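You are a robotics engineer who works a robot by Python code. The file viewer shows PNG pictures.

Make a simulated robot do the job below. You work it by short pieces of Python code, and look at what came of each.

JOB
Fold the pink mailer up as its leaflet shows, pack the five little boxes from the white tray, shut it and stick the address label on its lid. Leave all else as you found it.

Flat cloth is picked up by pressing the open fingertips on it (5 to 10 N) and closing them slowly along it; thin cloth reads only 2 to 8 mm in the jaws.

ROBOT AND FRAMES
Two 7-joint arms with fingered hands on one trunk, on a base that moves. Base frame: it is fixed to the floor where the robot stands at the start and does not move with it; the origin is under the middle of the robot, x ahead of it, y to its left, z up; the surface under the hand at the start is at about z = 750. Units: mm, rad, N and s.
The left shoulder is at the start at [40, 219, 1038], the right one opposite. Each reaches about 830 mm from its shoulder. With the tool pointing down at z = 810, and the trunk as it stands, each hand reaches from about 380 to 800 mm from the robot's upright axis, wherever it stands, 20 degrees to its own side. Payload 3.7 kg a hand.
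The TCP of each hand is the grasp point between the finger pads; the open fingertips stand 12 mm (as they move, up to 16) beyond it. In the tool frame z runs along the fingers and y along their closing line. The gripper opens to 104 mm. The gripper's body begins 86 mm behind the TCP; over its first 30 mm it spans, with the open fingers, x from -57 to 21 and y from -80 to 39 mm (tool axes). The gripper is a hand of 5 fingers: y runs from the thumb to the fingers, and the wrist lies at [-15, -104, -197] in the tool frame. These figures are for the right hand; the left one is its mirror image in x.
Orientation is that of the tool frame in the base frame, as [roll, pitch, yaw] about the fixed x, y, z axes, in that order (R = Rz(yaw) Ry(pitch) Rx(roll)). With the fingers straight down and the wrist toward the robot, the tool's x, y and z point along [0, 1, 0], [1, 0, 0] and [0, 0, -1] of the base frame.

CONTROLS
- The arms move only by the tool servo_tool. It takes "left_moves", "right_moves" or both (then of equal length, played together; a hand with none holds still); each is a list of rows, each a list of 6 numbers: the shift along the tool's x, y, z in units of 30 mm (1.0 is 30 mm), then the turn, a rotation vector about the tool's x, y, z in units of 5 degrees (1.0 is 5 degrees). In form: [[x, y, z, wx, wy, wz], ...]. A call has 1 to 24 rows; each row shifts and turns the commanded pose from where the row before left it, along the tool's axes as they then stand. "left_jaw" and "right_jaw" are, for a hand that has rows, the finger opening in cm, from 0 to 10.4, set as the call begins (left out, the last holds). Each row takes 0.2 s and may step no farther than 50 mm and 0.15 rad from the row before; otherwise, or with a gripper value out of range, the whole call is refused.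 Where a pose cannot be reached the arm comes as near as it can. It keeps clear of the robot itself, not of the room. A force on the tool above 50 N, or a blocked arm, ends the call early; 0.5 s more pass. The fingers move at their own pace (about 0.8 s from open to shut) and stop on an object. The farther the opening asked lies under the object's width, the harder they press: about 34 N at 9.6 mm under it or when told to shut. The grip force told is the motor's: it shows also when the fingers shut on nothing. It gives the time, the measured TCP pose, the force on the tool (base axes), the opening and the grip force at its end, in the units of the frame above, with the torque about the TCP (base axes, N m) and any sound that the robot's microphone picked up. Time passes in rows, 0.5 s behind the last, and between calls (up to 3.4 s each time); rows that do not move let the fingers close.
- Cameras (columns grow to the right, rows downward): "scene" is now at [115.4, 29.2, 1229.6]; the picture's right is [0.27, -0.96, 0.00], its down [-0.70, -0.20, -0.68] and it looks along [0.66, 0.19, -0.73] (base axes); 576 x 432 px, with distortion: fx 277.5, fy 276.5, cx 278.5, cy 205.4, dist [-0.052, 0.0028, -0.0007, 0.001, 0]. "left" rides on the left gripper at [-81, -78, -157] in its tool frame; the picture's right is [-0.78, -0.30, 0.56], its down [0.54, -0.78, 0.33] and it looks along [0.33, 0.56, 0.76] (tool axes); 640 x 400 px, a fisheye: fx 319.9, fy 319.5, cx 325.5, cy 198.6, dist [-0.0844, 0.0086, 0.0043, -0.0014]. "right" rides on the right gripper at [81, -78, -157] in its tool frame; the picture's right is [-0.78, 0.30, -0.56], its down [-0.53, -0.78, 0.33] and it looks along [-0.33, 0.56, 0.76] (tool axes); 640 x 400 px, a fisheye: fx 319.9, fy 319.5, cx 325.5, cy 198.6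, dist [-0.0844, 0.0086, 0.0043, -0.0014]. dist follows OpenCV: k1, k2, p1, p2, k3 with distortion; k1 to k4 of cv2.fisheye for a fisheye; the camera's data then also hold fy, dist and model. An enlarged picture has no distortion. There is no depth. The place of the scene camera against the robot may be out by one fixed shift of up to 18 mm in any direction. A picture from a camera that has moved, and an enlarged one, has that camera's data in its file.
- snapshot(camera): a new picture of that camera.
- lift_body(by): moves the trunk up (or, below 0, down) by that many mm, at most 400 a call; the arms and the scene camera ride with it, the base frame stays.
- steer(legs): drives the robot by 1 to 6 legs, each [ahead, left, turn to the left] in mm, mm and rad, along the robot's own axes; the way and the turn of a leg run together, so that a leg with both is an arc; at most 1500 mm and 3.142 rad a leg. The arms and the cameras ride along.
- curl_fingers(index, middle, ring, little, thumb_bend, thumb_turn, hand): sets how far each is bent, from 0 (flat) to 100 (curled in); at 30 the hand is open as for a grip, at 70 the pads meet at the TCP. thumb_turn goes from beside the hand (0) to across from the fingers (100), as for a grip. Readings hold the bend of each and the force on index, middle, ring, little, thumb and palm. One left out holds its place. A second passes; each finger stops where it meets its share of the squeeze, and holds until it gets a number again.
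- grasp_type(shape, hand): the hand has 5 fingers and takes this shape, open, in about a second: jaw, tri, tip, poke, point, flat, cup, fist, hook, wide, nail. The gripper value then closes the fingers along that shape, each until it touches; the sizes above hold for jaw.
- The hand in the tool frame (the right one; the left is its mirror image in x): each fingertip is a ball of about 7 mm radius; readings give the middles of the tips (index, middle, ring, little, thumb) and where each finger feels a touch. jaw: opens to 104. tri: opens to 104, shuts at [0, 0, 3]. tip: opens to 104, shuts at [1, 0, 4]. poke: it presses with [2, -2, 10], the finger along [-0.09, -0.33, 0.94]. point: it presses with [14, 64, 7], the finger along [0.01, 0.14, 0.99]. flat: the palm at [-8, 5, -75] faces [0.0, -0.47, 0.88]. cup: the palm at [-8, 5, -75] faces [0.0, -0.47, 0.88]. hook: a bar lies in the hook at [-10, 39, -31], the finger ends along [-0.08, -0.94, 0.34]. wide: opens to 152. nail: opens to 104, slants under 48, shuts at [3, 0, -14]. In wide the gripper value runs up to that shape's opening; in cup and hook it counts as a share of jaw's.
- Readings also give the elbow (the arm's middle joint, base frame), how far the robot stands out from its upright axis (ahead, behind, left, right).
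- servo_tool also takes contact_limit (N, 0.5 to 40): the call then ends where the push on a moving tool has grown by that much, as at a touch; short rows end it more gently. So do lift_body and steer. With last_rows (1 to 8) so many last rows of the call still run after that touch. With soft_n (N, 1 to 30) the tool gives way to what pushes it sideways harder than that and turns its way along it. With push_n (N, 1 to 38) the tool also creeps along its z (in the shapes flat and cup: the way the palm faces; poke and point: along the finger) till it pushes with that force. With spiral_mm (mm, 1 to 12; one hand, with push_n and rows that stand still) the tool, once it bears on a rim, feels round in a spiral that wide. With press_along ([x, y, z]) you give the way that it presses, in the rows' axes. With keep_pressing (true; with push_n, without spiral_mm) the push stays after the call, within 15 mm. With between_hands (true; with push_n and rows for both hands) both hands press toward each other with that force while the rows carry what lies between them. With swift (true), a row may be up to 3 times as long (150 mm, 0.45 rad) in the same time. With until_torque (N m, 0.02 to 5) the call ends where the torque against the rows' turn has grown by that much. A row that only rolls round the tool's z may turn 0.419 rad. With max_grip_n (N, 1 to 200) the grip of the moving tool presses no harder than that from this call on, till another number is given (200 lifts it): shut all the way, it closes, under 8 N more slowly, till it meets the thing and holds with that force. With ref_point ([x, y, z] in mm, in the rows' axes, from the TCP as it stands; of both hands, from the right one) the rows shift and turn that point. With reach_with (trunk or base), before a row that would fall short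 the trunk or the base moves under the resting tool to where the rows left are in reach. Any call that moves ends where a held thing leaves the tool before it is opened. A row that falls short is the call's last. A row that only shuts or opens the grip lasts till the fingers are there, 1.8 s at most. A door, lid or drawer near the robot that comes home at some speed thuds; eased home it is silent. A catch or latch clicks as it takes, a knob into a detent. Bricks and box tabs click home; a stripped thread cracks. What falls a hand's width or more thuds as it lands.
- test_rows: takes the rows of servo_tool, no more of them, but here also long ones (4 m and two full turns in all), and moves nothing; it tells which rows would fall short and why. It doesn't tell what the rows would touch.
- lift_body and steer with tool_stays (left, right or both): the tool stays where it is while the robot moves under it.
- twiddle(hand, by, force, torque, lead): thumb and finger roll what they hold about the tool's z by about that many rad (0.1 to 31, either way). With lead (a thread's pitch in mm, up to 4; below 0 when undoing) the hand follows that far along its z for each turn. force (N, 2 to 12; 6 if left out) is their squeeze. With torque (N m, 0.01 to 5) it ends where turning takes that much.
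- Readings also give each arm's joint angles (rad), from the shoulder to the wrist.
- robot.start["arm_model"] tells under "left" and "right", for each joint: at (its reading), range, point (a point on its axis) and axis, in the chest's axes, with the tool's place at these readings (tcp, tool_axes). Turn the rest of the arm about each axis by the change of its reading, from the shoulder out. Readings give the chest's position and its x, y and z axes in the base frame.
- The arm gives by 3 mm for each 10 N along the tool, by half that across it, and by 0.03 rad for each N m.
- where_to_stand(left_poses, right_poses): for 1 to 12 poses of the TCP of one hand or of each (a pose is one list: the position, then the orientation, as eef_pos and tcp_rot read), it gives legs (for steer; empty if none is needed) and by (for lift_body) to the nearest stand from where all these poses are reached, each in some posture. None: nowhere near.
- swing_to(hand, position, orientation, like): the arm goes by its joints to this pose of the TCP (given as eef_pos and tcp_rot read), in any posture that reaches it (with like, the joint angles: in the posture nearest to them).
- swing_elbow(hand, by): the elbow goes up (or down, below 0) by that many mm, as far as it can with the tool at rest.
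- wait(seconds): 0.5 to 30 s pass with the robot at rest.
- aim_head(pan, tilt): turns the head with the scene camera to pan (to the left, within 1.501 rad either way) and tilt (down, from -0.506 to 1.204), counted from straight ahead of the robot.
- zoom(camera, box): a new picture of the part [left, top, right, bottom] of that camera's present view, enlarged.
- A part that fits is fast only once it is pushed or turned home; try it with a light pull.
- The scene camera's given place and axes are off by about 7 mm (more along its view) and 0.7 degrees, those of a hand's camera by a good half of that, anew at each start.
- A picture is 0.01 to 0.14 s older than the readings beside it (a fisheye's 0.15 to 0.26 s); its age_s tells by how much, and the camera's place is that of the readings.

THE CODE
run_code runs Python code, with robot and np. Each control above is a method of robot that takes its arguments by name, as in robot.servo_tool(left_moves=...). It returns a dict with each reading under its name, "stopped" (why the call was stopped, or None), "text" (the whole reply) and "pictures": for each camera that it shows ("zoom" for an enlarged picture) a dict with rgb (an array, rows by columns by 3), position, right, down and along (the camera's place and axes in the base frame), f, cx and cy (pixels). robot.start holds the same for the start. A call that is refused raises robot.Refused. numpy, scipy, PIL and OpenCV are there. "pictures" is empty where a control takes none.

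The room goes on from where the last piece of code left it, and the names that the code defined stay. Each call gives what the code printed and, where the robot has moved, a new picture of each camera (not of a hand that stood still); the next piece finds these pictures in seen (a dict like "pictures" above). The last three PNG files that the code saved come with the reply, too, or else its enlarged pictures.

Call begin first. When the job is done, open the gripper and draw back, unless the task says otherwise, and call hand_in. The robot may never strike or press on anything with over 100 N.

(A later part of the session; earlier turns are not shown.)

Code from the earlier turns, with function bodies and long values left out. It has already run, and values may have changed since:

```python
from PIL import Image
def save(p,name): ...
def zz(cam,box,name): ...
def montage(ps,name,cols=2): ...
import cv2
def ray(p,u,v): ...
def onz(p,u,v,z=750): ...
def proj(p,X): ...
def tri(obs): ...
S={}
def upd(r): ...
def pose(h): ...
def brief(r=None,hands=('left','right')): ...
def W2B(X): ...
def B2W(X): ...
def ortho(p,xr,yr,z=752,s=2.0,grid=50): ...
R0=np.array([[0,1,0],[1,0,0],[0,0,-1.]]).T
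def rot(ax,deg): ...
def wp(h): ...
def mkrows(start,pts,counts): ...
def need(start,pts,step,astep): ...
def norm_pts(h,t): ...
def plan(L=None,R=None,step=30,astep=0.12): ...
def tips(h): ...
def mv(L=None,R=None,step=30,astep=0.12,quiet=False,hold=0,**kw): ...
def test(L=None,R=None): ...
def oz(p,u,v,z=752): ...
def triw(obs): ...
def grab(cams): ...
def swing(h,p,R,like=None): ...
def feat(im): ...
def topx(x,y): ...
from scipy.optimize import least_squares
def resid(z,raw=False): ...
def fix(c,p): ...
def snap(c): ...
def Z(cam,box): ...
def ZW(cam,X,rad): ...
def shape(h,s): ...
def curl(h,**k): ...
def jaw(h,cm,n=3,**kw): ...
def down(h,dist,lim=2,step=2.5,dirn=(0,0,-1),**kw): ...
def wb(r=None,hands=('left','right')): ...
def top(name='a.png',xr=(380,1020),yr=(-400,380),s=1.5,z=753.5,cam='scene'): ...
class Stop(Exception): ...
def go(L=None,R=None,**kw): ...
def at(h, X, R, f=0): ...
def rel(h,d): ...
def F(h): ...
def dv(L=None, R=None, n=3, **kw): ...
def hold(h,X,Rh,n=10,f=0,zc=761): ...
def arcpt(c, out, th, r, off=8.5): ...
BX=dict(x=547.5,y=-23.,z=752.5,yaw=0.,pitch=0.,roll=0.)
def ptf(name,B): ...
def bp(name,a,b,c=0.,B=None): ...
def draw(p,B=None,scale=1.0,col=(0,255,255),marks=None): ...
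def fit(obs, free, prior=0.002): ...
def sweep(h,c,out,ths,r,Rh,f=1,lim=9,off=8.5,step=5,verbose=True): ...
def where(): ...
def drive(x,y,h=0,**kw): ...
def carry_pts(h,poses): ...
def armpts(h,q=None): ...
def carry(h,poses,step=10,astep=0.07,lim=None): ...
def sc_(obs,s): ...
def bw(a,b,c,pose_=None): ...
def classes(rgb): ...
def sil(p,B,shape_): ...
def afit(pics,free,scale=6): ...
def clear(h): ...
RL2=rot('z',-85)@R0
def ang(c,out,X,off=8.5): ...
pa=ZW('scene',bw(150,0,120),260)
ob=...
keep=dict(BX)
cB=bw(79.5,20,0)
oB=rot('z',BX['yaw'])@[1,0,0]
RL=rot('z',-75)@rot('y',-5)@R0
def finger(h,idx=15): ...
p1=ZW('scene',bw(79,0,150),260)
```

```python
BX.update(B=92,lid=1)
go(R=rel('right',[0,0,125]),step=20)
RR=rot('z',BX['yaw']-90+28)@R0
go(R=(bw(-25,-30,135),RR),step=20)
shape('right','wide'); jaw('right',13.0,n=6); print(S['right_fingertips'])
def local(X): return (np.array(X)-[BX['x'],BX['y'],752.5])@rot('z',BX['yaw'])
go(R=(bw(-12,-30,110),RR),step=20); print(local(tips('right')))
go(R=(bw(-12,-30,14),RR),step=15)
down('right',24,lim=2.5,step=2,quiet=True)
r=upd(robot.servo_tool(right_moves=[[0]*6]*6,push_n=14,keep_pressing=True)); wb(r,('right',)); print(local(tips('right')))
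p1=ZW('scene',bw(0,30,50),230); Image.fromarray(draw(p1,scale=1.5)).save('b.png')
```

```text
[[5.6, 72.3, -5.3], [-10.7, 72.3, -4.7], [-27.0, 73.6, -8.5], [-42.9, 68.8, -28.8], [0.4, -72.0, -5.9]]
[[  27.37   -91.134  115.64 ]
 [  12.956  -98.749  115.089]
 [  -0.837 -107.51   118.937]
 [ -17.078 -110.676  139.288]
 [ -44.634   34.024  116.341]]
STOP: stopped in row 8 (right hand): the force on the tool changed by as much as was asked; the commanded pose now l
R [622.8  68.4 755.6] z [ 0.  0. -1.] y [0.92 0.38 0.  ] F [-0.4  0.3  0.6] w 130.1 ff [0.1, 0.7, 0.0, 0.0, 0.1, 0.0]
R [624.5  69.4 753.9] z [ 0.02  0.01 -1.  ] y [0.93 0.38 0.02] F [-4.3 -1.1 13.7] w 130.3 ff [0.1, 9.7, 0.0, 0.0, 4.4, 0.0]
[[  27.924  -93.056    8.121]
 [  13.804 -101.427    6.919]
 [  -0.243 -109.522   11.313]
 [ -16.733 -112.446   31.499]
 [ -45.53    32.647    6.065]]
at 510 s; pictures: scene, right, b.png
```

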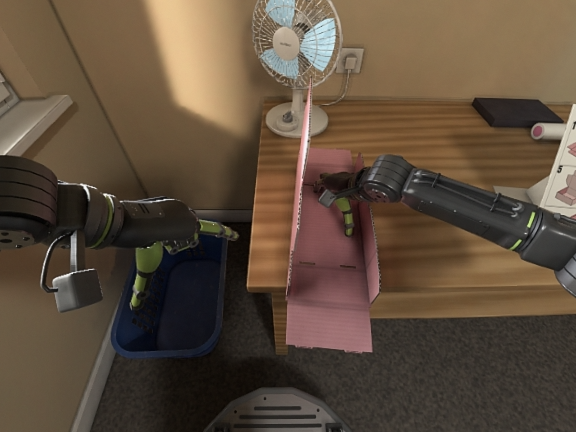

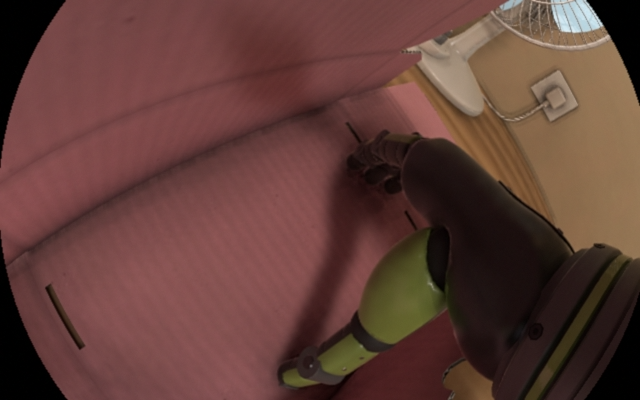

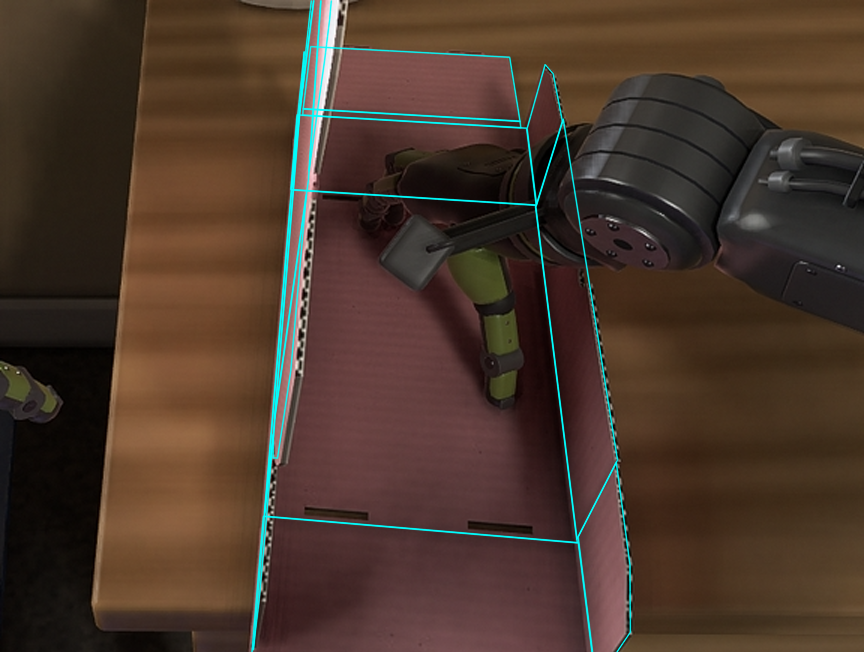

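```python
def earpt(sa,sb,psi,r,h,off=8.5):
    t=np.radians(psi)
    return bw(sa*79.5-sa*np.sin(t)*r+sa*np.cos(t)*off, sb*120+sb*np.cos(t)*r+sb*np.sin(t)*off, h)
def earang(sa,sb,X,off=8.5):
    l=local(X); u=sb*l[1]-120; v=79.5-sa*l[0]; r=np.hypot(u,v)
    return round(float(np.degrees(np.arctan2(v,u)+np.arcsin(off/r))),1),round(float(r),1),round(float(l[2]),1)
Y0=BX['yaw']-90
seqBL=[(-15,38,-25),(10,38,-20),(35,38,-10),(60,38,0),(85,36,10),(100,30,16),(112,23,20),(124,16,23),(134,11,25)]
pts=[at('left',earpt(1,1,ps_,55,h),rot('z',Y0+yw)@R0) for ps_,h,yw in seqBL]
test(L=[at('left',earpt(1,1,-30,70,90),rot('z',Y0-25)@R0)]+pts)
```

```text
left hand would fall short: row 1, 2, 3, 4, 5 (row 1: joint 4 at its end (1 is at the shoulder); short by 86.0 mm and 0.297 rad; another posture of the arm reaches the last pose; with reach_with the robot looks for a place from which the rows are in reach)
left fingertips at the last pose, as now bent (base frame): [[394.0, 878.0, 763.0], [309.0, 855.0, 811.0], [299.0, 868.0, 817.0], [291.0, 882.0, 821.0], [256.0, 799.0, 763.0]]
at 510 s; pictures: scene
```

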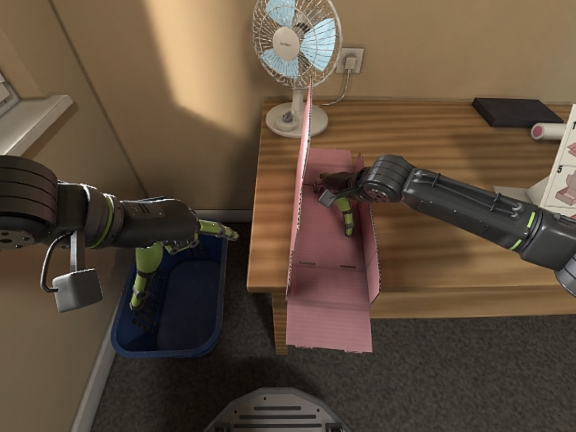

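```python
go(R=rel('right',[0,0,120]),step=20)
go(R=rel('right',[0,-30,0]),L=((360,400,900),rot('z',-50)@R0),step=20)
drive(-10,70)
upd(robot.lift_body(by=70)); upd(robot.aim_head(pan=0,tilt=0.8))
pa=ZW('scene',bw(0,30,80),330); afit([pa],['x','y','yaw'])
def widehold(h,a,b,yaw,n=14,op=13.0):
    Rh=rot('z',yaw)@R0
    go(**{h[0].upper():(bw(a,b,125),Rh)},step=20)
    go(**{h[0].upper():(bw(a,b,14),Rh)},step=15)
    down(h,24,lim=2.5,step=2,quiet=True)
    r=upd(robot.servo_tool(**{h+'_moves':[[0]*6]*6},push_n=n,keep_pressing=True)); wb(r,(h,)); print(local(tips(h))[[1,4]])
Y0=BX['yaw']-90
widehold('right',-12,-30,Y0+28)
pts=[at('left',earpt(1,1,ps_,55,h),rot('z',Y0+yw)@R0) for ps_,h,yw in seqBL]
test(L=[at('left',earpt(1,1,-30,70,90),rot('z',Y0-25)@R0)]+pts)
save({'rgb':draw(pa,scale=1.5)},'a.png')
```

```text
> left hand out of reach, approached as far as the arm can: row 1 (row 1: joint 4 at its end (1 is at the shoulder); short by 6.0 mm and 0.0 rad)
L [395.6 342.  903.2] z [-0.01 -0.   -1.  ] y [ 0.64 -0.77 -0.  ] F [-0.1  0.1 -0.6] w 144.1 ff [0.0, 0.1, 0.1, 0.0, 0.0, 0.0]
R [624.3  59.4 865.8] z [-0.  0. -1.] y [ 0.92  0.38 -0.  ] F [-0.5  0.5  0.2] w 130.4 ff [0.0, 0.0, 0.0, 0.1, 0.0, 0.0]
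Traceback (most recent call last):
  File "code59", line 3, in <module>
    go(R=rel('right',[0,-30,0]),L=((360,400,900),rot('z',-50)@R0),step=20)
    ~~^^^^^^^^^^^^^^^^^^^^^^^^^^^^^^^^^^^^^^^^^^^^^^^^^^^^^^^^^^^^^^^^^^^^
  File "code23", line 10, in go
    wb(r); raise Stop('reach')
           ^^^^^^^^^^^^^^^^^^^
Stop: reach
at 513 s; pictures: scene, right, left
```

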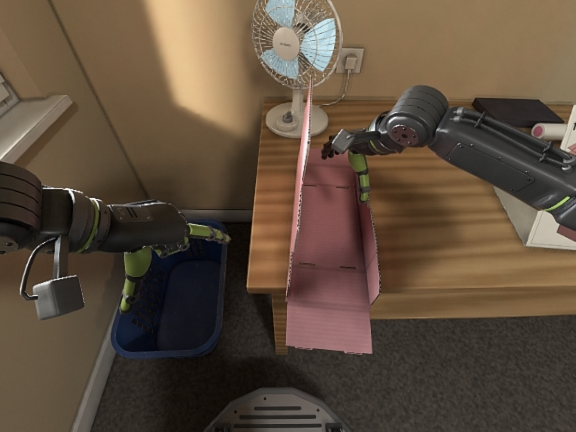

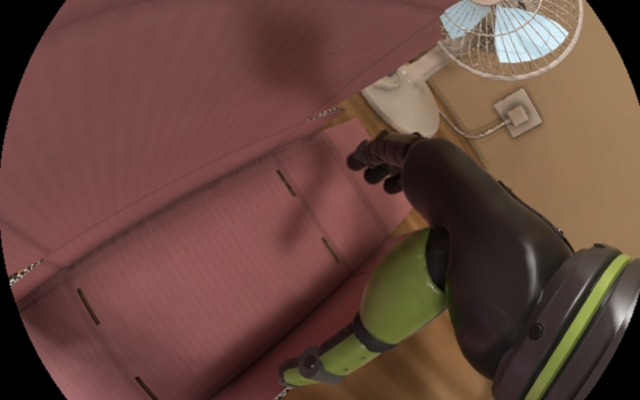

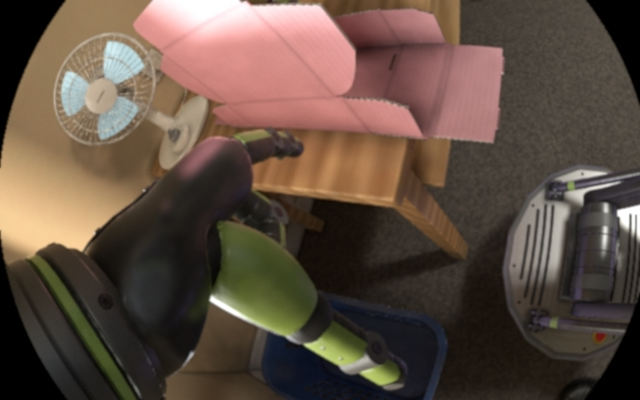

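```python
drive(-10,200); drive(-10,80)
upd(robot.lift_body(by=70)); upd(robot.aim_head(pan=0,tilt=0.8))
pa=ZW('scene',bw(0,30,80),330); afit([pa],['x','y','yaw'])
def widehold(h,a,b,yaw,n=14,op=13.0):
    Rh=rot('z',yaw)@R0
    go(**{h[0].upper():(bw(a,b,125),Rh)},step=20)
    go(**{h[0].upper():(bw(a,b,14),Rh)},step=15)
    down(h,24,lim=2.5,step=2,quiet=True)
    r=upd(robot.servo_tool(**{h+'_moves':[[0]*6]*6},push_n=n,keep_pressing=True)); wb(r,(h,)); print(local(tips(h))[[1,4]])
Y0=BX['yaw']-90
widehold('right',-12,-30,Y0+28)
pts=[at('left',earpt(1,1,ps_,55,h),rot('z',Y0+yw)@R0) for ps_,h,yw in seqBL]
test(L=[at('left',earpt(1,1,-30,70,90),rot('z',Y0-25)@R0)]+pts)
save({'rgb':draw(pa,scale=1.5)},'a.png'); wb(); print(tips('left')[0])
```

```text
robot [-14.309 198.574   0.01 ] [641.0, 388.0, 564.0, 499.0]
robot [-7.221 82.945  0.01 ] [641.0, 388.0, 563.0, 500.0]
{'x': 598.2, 'y': 81.2, 'yaw': 83.8} cost 2154
STOP: stopped in row 7 (right hand): the force on the tool changed by as much as was asked; the commanded pose now l
R [624.4  67.5 756.3] z [ 0.  0. -1.] y [0.93 0.37 0.  ] F [-1.1 -0.6  1.2] w 130.1 ff [0.1, 2.0, 0.0, 0.1, 0.0, 0.1]
R [625.5  67.9 755.2] z [ 0.02  0.01 -1.  ] y [0.93 0.37 0.02] F [-4.  -2.5 13.4] w 130.6 ff [0.0, 10.4, 0.1, 0.0, 3.4, 0.0]
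[[ 13.648 -97.215   8.485]
 [-44.968  35.64    7.326]]
every row is in reach
left fingertips at the last pose, as now bent (base frame): [[399.0, 879.0, 763.0], [314.0, 856.0, 811.0], [304.0, 869.0, 817.0], [296.0, 883.0, 821.0], [260.0, 800.0, 763.0]]
L [311.1 225.2 973. ] z [-0. -0. -1.] y [ 0.64 -0.77  0.  ] F [ 0.  -0.6  0.3] w 144.1 ff [0.0, 0.0, 0.0, 0.0, 0.0, 0.0]
R [625.5  67.9 755.2] z [ 0.02  0.01 -1.  ] y [0.93 0.37 0.02] F [-4.  -2.5 13.4] w 130.6 ff [0.0, 10.4, 0.1, 0.0, 3.4, 0.0]
[354.781 159.512 981.99 ]
at 526 s; pictures: scene, right, left, a.png
```

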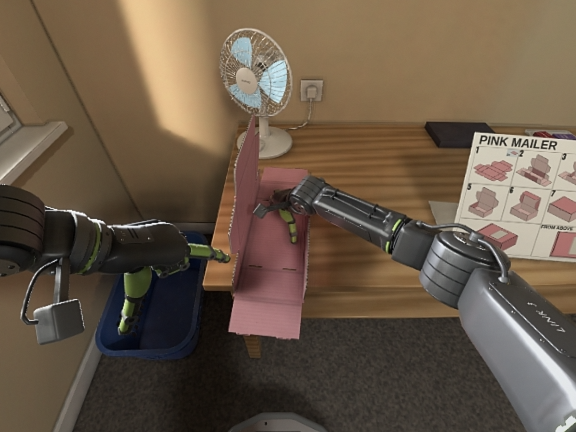

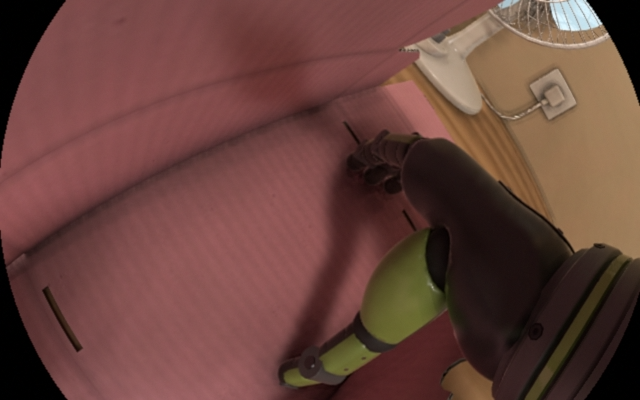

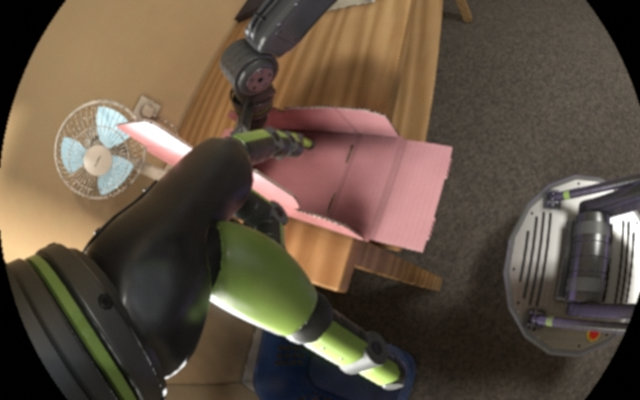

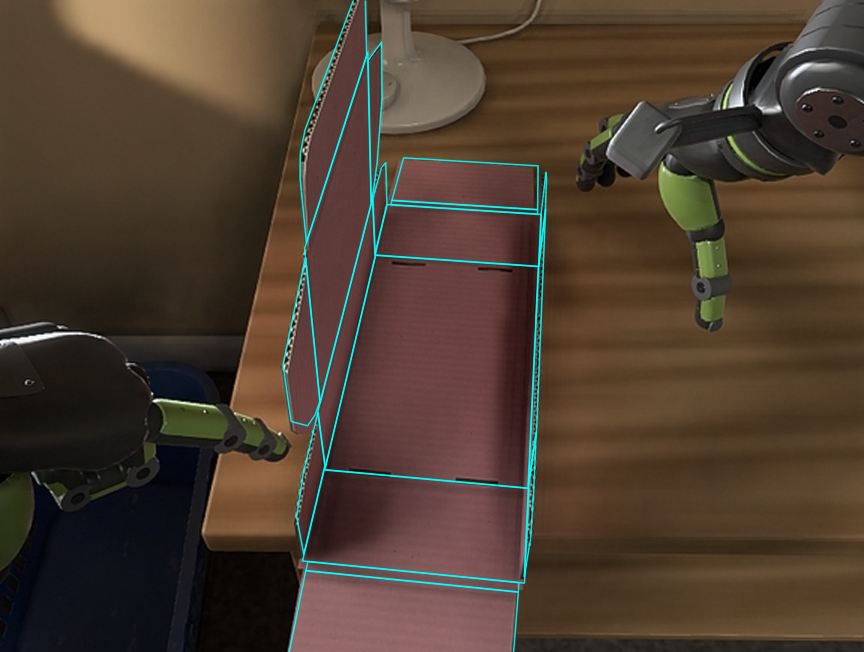

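```python
def slotfit(pics,rng=14,verbose=True):
    s=3.0; ob=[]
    T=np.zeros((int(14*s),int(42*s)),np.float32); T[int(4.75*s):int(9.25*s),int(4.75*s):int(37.25*s)]=1; T=cv2.GaussianBlur(T,(0,0),2)
    for p in pics:
        for a0,b0 in[(42.2,117),(-42.2,117),(42.2,-117),(-42.2,-117)]:
            aa=a0+(np.arange(T.shape[1]+int(2*rng*s))-(T.shape[1]+int(2*rng*s)-1)/2)/s; bb=b0+(np.arange(T.shape[0]+int(2*rng*s))-(T.shape[0]+int(2*rng*s)-1)/2)/s
            A,B_=np.meshgrid(aa,bb); P=np.stack([A.ravel(),B_.ravel(),np.full(A.size,0.5)],1)@rot('z',BX['yaw']).T+[BX['x'],BX['y'],752.5]
            uv=proj(p,W2B(P)).reshape(A.shape+(2,)).astype(np.float32); im=cv2.remap(p['rgb'],uv[...,0],uv[...,1],cv2.INTER_LINEAR).astype(np.float32)+8
            g=-(np.log(im[...,2])+np.log(im[...,0]))
            res=cv2.matchTemplate(g,T,cv2.TM_CCOEFF_NORMED); _,mx,_,loc=cv2.minMaxLoc(res)
            if mx>0.8: ob.append(((a0,b0),bw(a0+loc[0]/s-rng,b0+loc[1]/s-rng,0)[:2],mx))
    if len(ob)<2: print('slotfit: only',len(ob)); return
    def f(x): return np.concatenate([(rot('z',x[2])@[a,b,0])[:2]+x[:2]-w for (a,b),w,m in ob]+[[(x[2]-BX['yaw'])*0.05]])
    s_=least_squares(f,[BX['x'],BX['y'],BX['yaw']],loss='soft_l1'); BX.update(x=float(s_.x[0]),y=float(s_.x[1]),yaw=float(s_.x[2]))
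    if verbose: print('slots',len(ob),np.round(s_.x,1),'res',np.round(np.abs(s_.fun).max(),1))
slotfit([ZW('scene',bw(0,0,0),170)]); 
Y0=BX['yaw']-90
go(L=[at('left',bw(130,240,200),rot('z',Y0-30)@R0),at('left',earpt(1,1,-30,75,60),rot('z',Y0-25)@R0)],step=20)
def foldear(h,sa,sb,seq,r=55,lim=5):
    for ps_,hh,yw in seq:
        q=mv(**{h[0].upper():at(h,earpt(sa,sb,ps_,r,hh),rot('z',Y0+yw)@R0)},step=5,contact_limit=lim,quiet=True)
        print(ps_,earang(sa,sb,tips(h)[0]),np.round(F(h),1),S[h+'_finger forces'])
        if 'out of reach' in q['text']: wb(q,(h,))
        if q['stopped']: raise Stop(q['stopped'])
foldear('left',1,1,seqBL[:5])
BX['BL']=85
montage([draw(ZW('scene',bw(20,120,50),160),scale=1.5),draw(snap('right'),scale=1.5)],'a.png')
```

```text
slots 2 [593.8  84.6  84.2] res 0.0
  > left hand out of reach, approached as far as the arm can: row 1 (row 1: joint 4 at its end (1 is at the shoulder); short by 9.0 mm and 0.035 rad)
L [314.5 232.4 969.7] z [-0. -0. -1.] y [ 0.66 -0.75  0.  ] F [ 0.   0.3 -0.3] w 144.1 ff [0.1, 0.0, 0.0, 0.1, 0.0, 0.0]
R [625.5  68.4 755.3] z [ 0.02  0.   -1.  ] y [0.93 0.37 0.02] F [-3.5 -1.8 14.1] w 130.2 ff [0.0, 10.2, 0.0, 0.1, 3.4, 0.0]
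Traceback (most recent call last):
  File "code61", line 19, in <module>
    go(L=[at('left',bw(130,240,200),rot('z',Y0-30)@R0),at('left',earpt(1,1,-30,75,60),rot('z',Y0-25)@R0)],step=20)
    ~~^^^^^^^^^^^^^^^^^^^^^^^^^^^^^^^^^^^^^^^^^^^^^^^^^^^^^^^^^^^^^^^^^^^^^^^^^^^^^^^^^^^^^^^^^^^^^^^^^^^^^^^^^^^^
  File "code23", line 10, in go
    wb(r); raise Stop('reach')
           ^^^^^^^^^^^^^^^^^^^
Stop: reach
at 528 s; pictures: scene, left, 562_zoom.png
```

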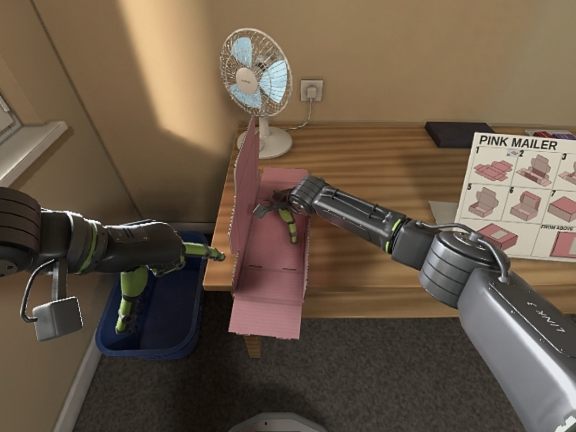

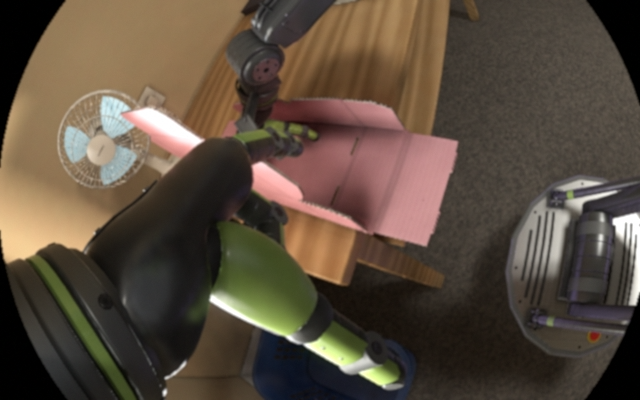

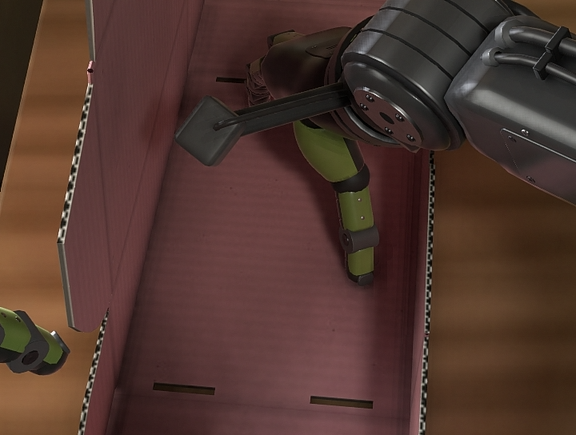

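```python
def foldear(h,sa,sb,seq,r=55,lim=5):
    for ps_,hh,yw in seq:
        q=mv(**{h[0].upper():at(h,earpt(sa,sb,ps_,r,hh),rot('z',Y0+yw)@R0)},step=5,contact_limit=lim,quiet=True)
        print(ps_,earang(sa,sb,tips(h)[0]),np.round(F(h),1),S[h+'_finger forces'])
        if 'out of reach' in q['text']: wb(q,(h,))
        if q['stopped']: raise Stop(q['stopped'])
go(L=rel('left',[0,0,-140]),step=20)
go(L=[at('left',bw(120,230,70),rot('z',Y0-30)@R0),at('left',earpt(1,1,-30,70,50),rot('z',Y0-25)@R0)],step=20)
foldear('left',1,1,seqBL[:5])
BX['BL']=85
montage([draw(ZW('scene',bw(20,120,50),160),scale=1.5),draw(snap('right'),scale=1.5)],'a.png')
```

```text
-15 (-15.7, 52.4, 35.6) [-0.2  0.1 -0.2] [0.1, 0.1, 0.0, 0.0, 0.0, 0.1]
10 (9.1, 55.8, 37.5) [-0.4 -0.5 -0.1] [0.1, 0.0, 0.1, 0.0, 0.0, 0.1]
STOP: stopped in row 8 (left hand): the force on the tool changed by as much as was asked; the commanded pose now li
L [356.1 190.6 782.9] z [ 0. -0. -1.] y [ 0.96 -0.28  0.  ] F [-2.4  4.   0.5] w 150.1 ff [3.8, 0.1, 0.0, 0.1, 0.0, 0.0]
35 (34.8, 49.6, 43.2) [-2.4  4.   0.5] [3.8, 0.1, 0.0, 0.1, 0.0, 0.0]
Traceback (most recent call last):
  File "code62", line 10, in <module>
    foldear('left',1,1,seqBL[:5])
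    ~~~~~~~^^^^^^^^^^^^^^^^^^^^^^
  File "code62", line 7, in foldear
    if q['stopped']: raise Stop(q['stopped'])
                     ^^^^^^^^^^^^^^^^^^^^^^^^
Stop: stopped in row 8 (left hand): the force on the tool changed by as much as was asked; the commanded pose now lies on the row's line, as far along as the tool got
at 537 s; pictures: scene, left
```

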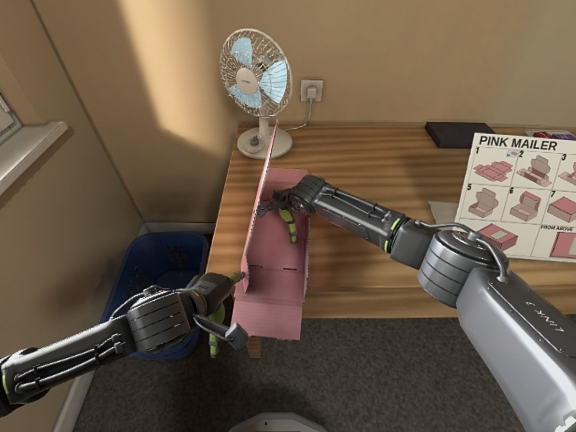

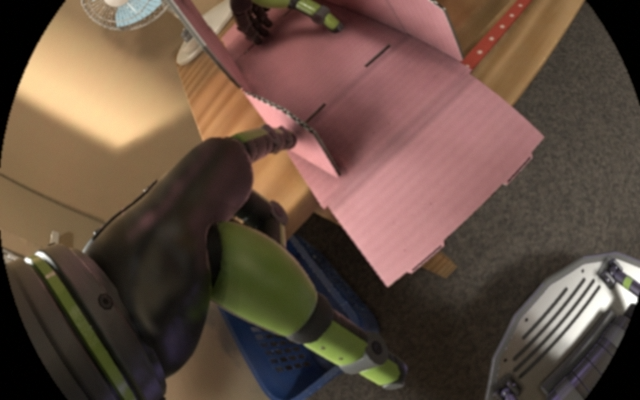

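```python
BX.update(BL=30,B=98)
q1=ZW('scene',bw(50,150,30),90); q2=Z('left',[230,70,370,220]); q3=ZW('right',bw(60,150,30),90)
montage([draw(q1),q2,draw(q3)],'a.png',cols=3); print(S['left_touch'],S['left_fingertips'][0],S['left_wrist_torque'],F('right'))
```

```text
[[-11.8, 93.5, -10.4], None, None, None, None] [-7.9, 85.0, -12.4] [-0.05, -0.12, 0.19] [ 1.766  0.364 15.7  ]
at 537 s; pictures: a.png
```

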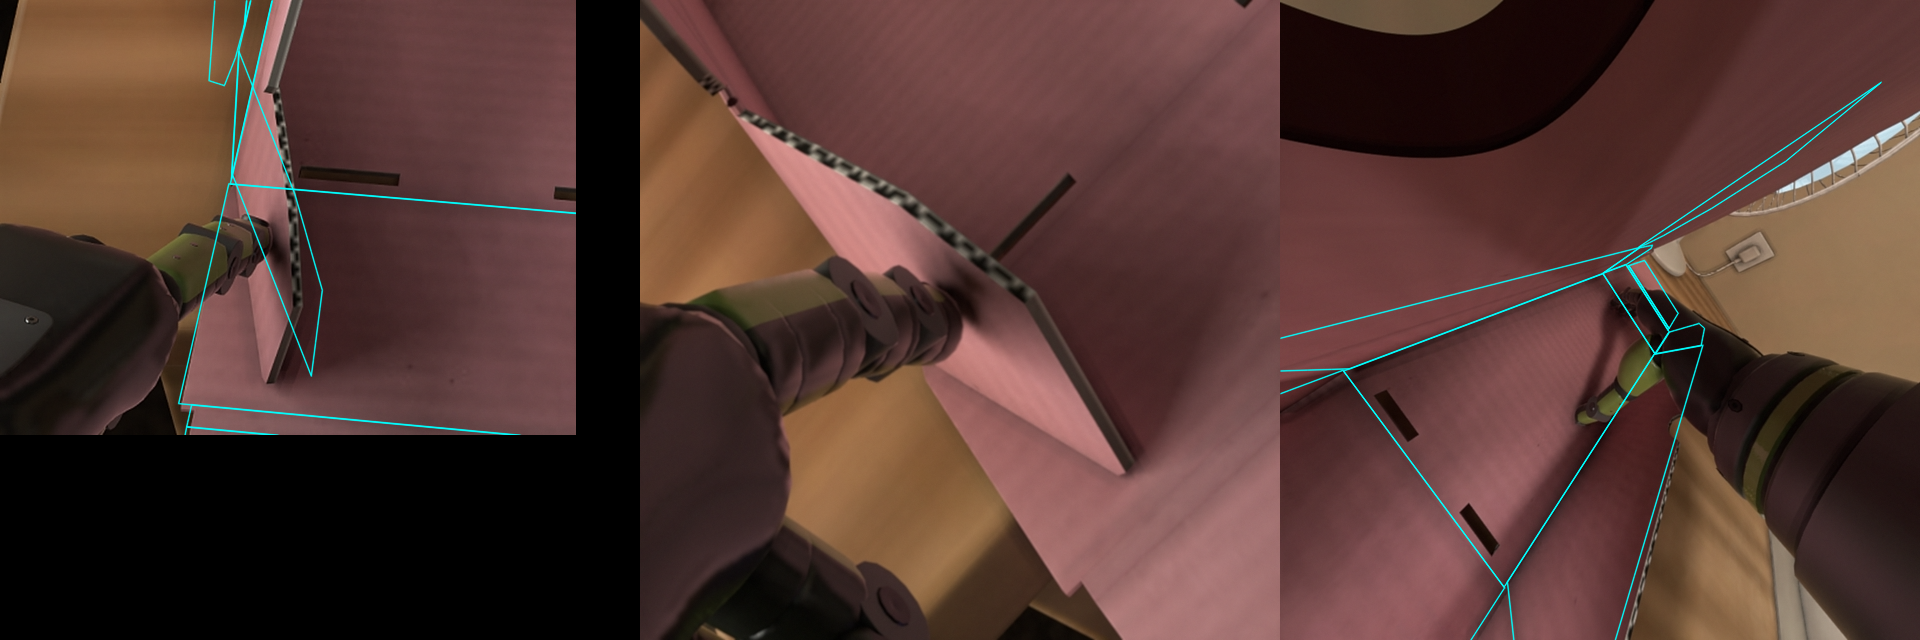

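```python
go(L=at('left',earpt(1,1,-8,57,38),rot('z',Y0-20)@R0),step=8)
go(L=at('left',earpt(1,1,-8,57,13),rot('z',Y0-20)@R0),step=8)
seqBL=[(10,13,-20),(25,13,-14),(45,14,-6),(65,17,2),(85,22,10)]
foldear('left',1,1,seqBL,r=57)
BX.update(BL=80,B=92)
montage([draw(ZW('scene',bw(20,120,50),160),scale=1.5),draw(snap('left'),scale=1.5)],'a.png')
```

```text
10 (9.4, 57.8, 13.1) [-0.  -0.2 -0.6] [0.1, 0.1, 0.1, 0.1, 0.0, 0.0]
25 (24.5, 55.7, 16.4) [-0.   1.4 -0.5] [0.9, 0.1, 0.0, 0.1, 0.0, 0.0]
45 (46.2, 58.8, 16.8) [-0.5  1.2  0.3] [1.6, 0.0, 0.1, 0.0, 0.0, 0.0]
65 (68.2, 58.0, 22.6) [-1.  1.  0.] [0.9, 0.0, 0.1, 0.0, 0.0, 0.1]
85 (73.0, 66.4, 26.3) [-0.2  0.5  1.2] [0.5, 0.0, 0.0, 0.1, 0.0, 0.0]
at 550 s; pictures: scene, left, a.png
```

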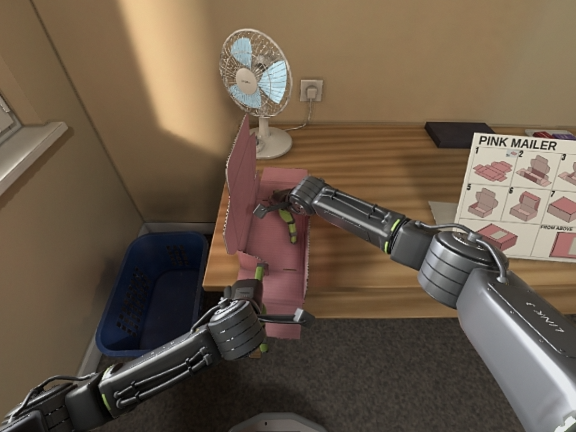

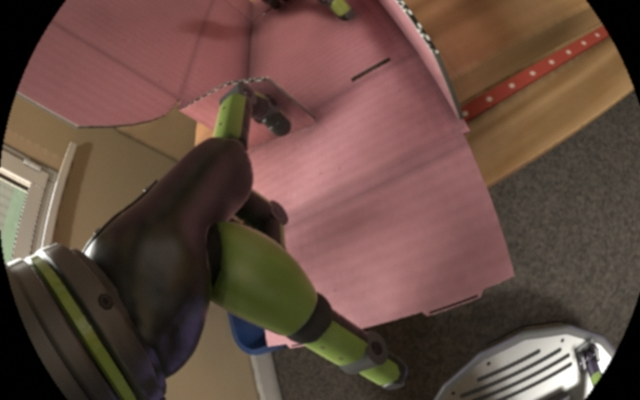

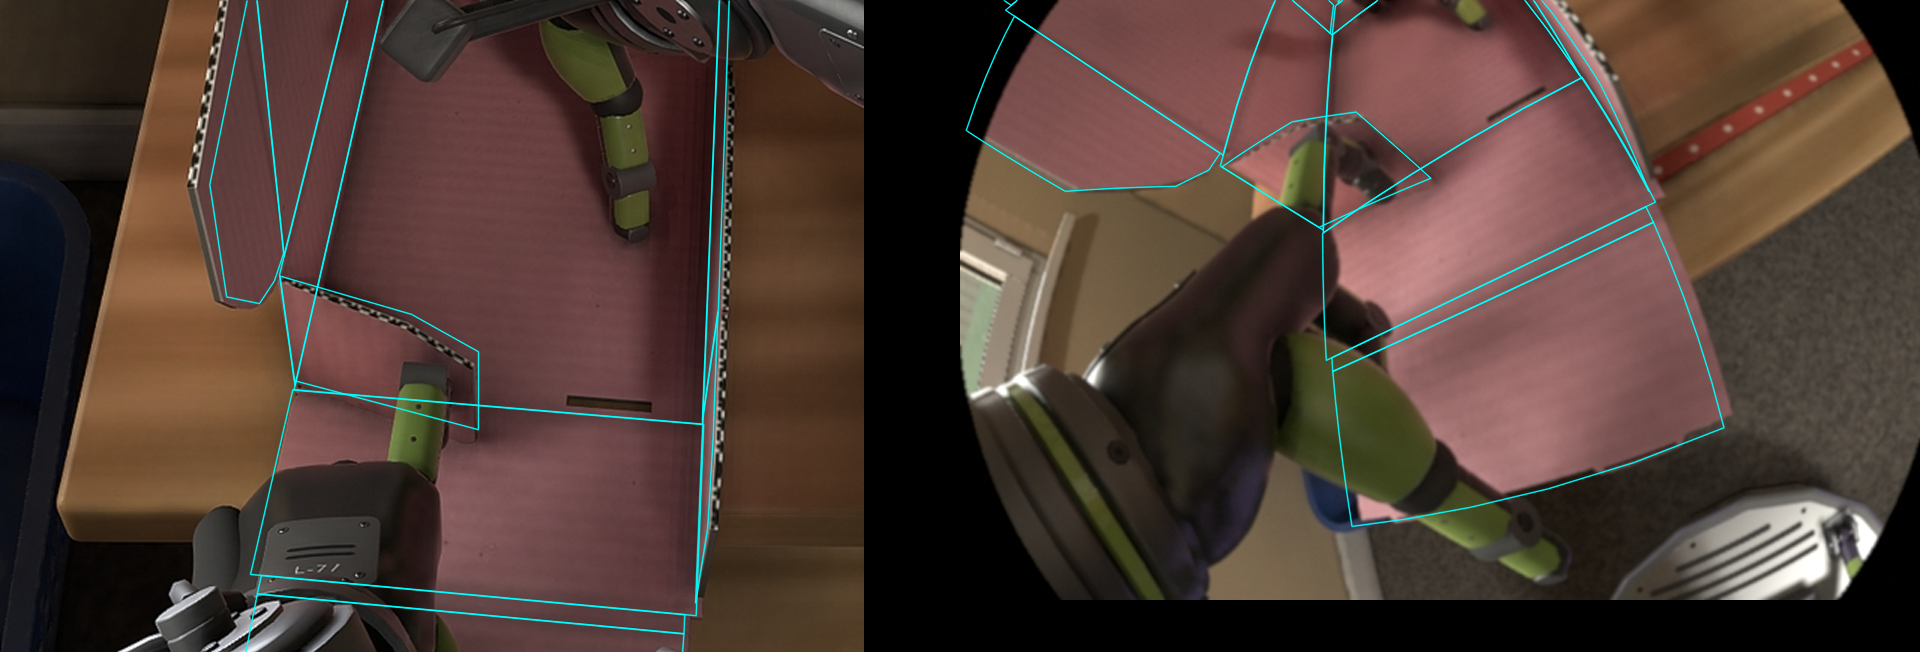

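```python
print(S['left_fingertips'],S['left_bend'],S['left_touch'])
go(L=rel('left',[-45,15,8]),step=8); upd(robot.wait(seconds=1))
print(S['left_fingertips'],S['left_bend'])
go(L=rel('left',[-30,0,30]),step=15)
shape('left','tip'); upd(robot.wait(seconds=2)); print(S['left_fingertips'],S['left_bend'])
BX.update(BL=45,B=89)
montage([draw(ZW('scene',bw(20,120,50),160),scale=1.5),draw(snap('left'),scale=1.5)],'a.png')
```

```text
[[-16.6, 77.0, -33.4], [9.5, -7.3, -57.2], [25.5, -10.2, -63.8], [40.6, -11.5, -67.4], [-16.8, -79.6, -8.9]] [15.0, 100.0, 100.0, 100.0, 1.0, 87.0] [[-20.9, 88.1, -48.1], None, None, None, None]
[[-16.9, 74.5, -32.9], [9.5, -7.3, -57.2], [25.5, -10.2, -63.8], [40.6, -11.5, -67.4], [-16.8, -79.6, -8.9]] [17.0, 100.0, 100.0, 100.0, 1.0, 87.0]
[[-0.7, 56.9, 3.4], [9.0, -3.9, -46.6], [24.3, -7.1, -56.2], [36.1, -7.6, -62.0], [0.1, -60.2, 2.4]] [31.0, 93.0, 95.0, 96.0, 30.0, 97.0]
at 556 s; pictures: scene, left, a.png
```

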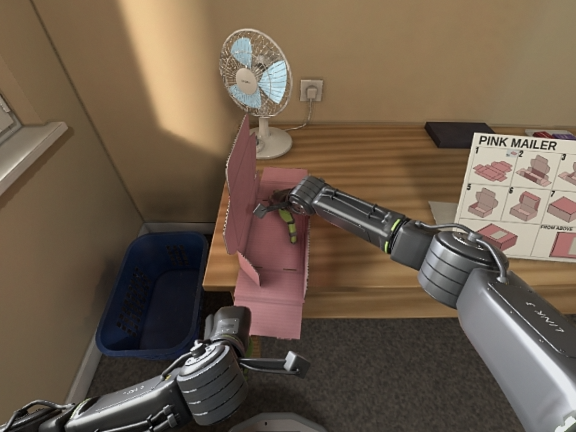

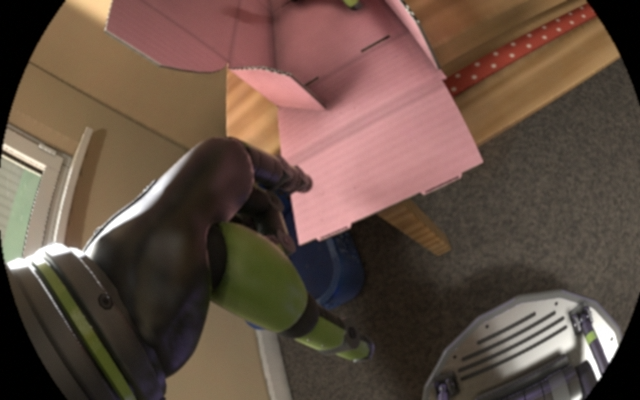

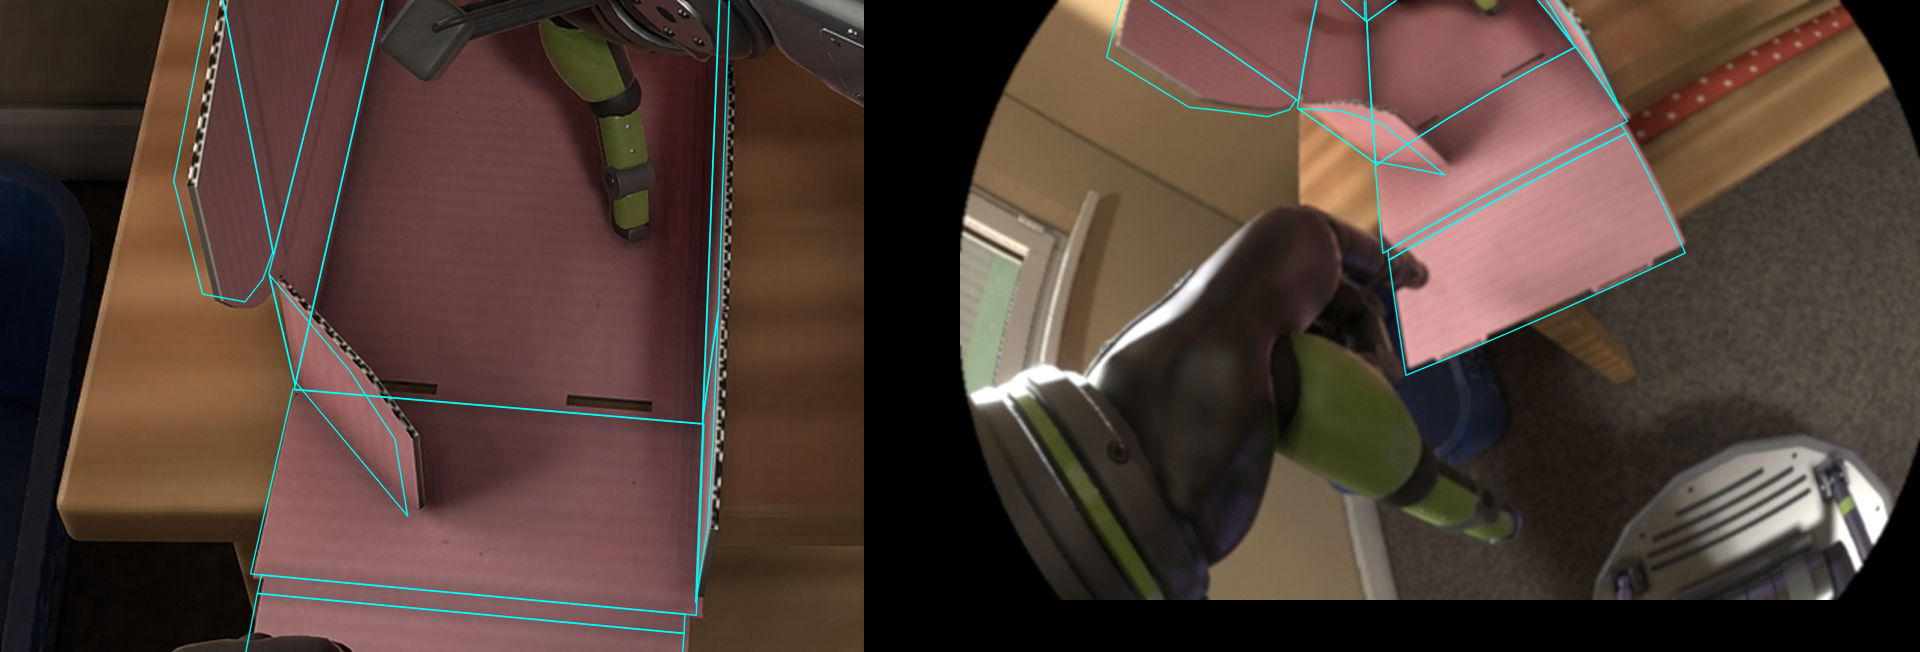

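```python
go(L=at('left',earpt(1,1,30,57,24),rot('z',Y0-5)@R0),step=12)
foldear('left',1,1,[(60,22,2),(85,24,10),(100,22,15),(112,18,19),(124,14,22),(134,11,24)],r=56)
print(S['left_fingertips'][0],S['left_touch'])
BX.update(BL=133,B=90)
montage([draw(ZW('scene',bw(20,120,50),160),scale=1.5),draw(snap('left'),scale=1.5)],'a.png')
```

```text
60 (59.9, 58.7, 22.4) [-0.   0.4 -0.7] [0.2, 0.0, 0.1, 0.0, 0.0, 0.1]
85 (87.2, 53.7, 23.8) [-0.3 -0.4  0.1] [0.9, 0.0, 0.0, 0.0, 0.0, 0.0]
100 (100.2, 56.8, 22.5) [-0.7  0.5 -0.2] [0.7, 0.0, 0.0, 0.0, 0.1, 0.1]
112 (110.3, 56.2, 19.3) [-0.3 -0.5  0.5] [0.8, 0.1, 0.0, 0.1, 0.0, 0.1]
124 (125.9, 57.1, 13.3) [-0.8 -1.3 -0.4] [1.1, 0.0, 0.0, 0.0, 0.0, 0.0]
134 (132.7, 57.2, 10.2) [-1.9  0.5  1.4] [1.1, 0.0, 0.1, 0.0, 0.0, 0.1]
[-0.1, 59.3, 2.8] [[4.4, 67.2, 5.3], None, None, None, None]
at 567 s; pictures: scene, left, a.png
```

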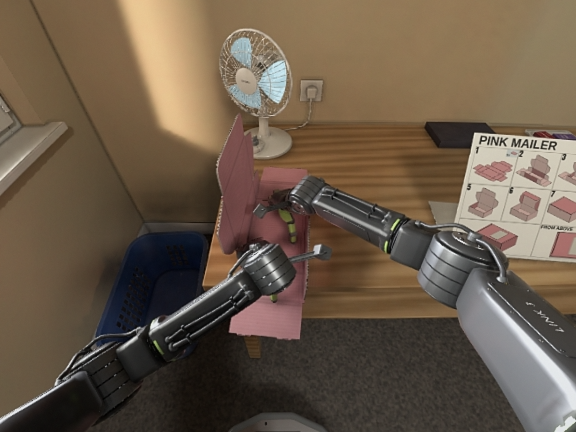

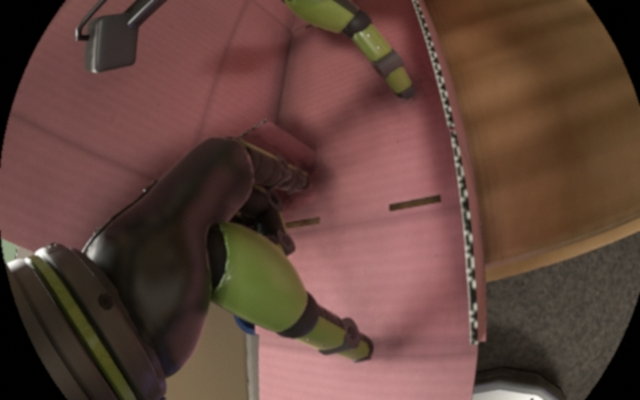

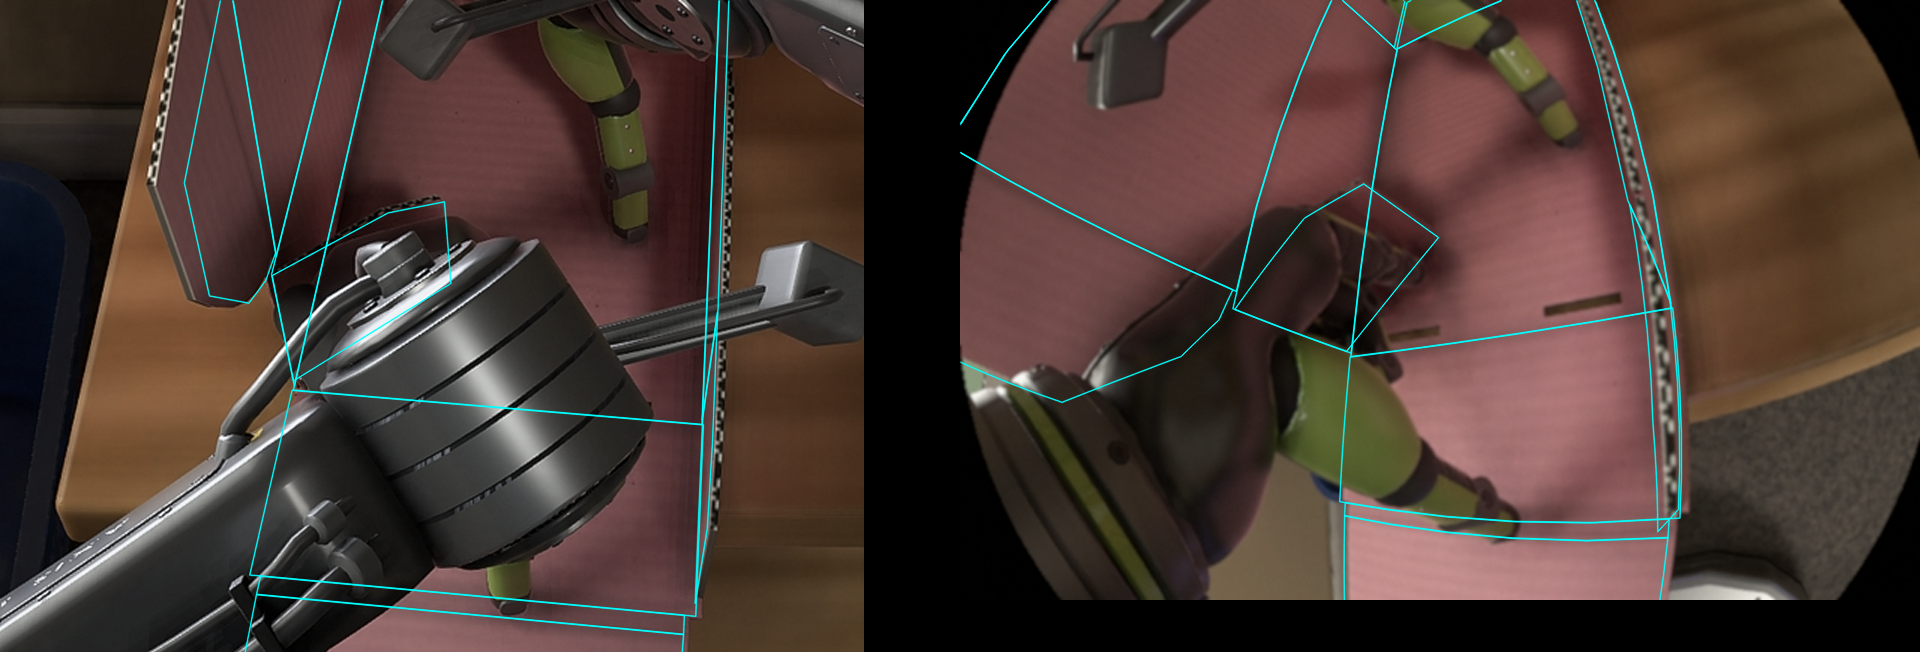

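```python
def unfold(h,sa,sb,seq,r=57):
    go(**{h[0].upper():[at(h,earpt(sa,sb,ps_,r,hh),rot('z',Y0+yw)@R0) for ps_,hh,yw in seq]},step=6)
unfold('left',1,1,[(115,11,22),(95,11,20),(70,13,15)])
go(L=at('left',bw(10,230,70),rot('z',Y0+10)@R0),step=15)
BX.update(BL=90,B=87)
pa=ZW('scene',bw(20,100,70),170); pl=ZW('left',bw(20,120,50),120)
montage([draw(pa,scale=1.5),draw(pl,scale=1.3)],'a.png')
```

```text
at 571 s; pictures: scene, left, a.png
```

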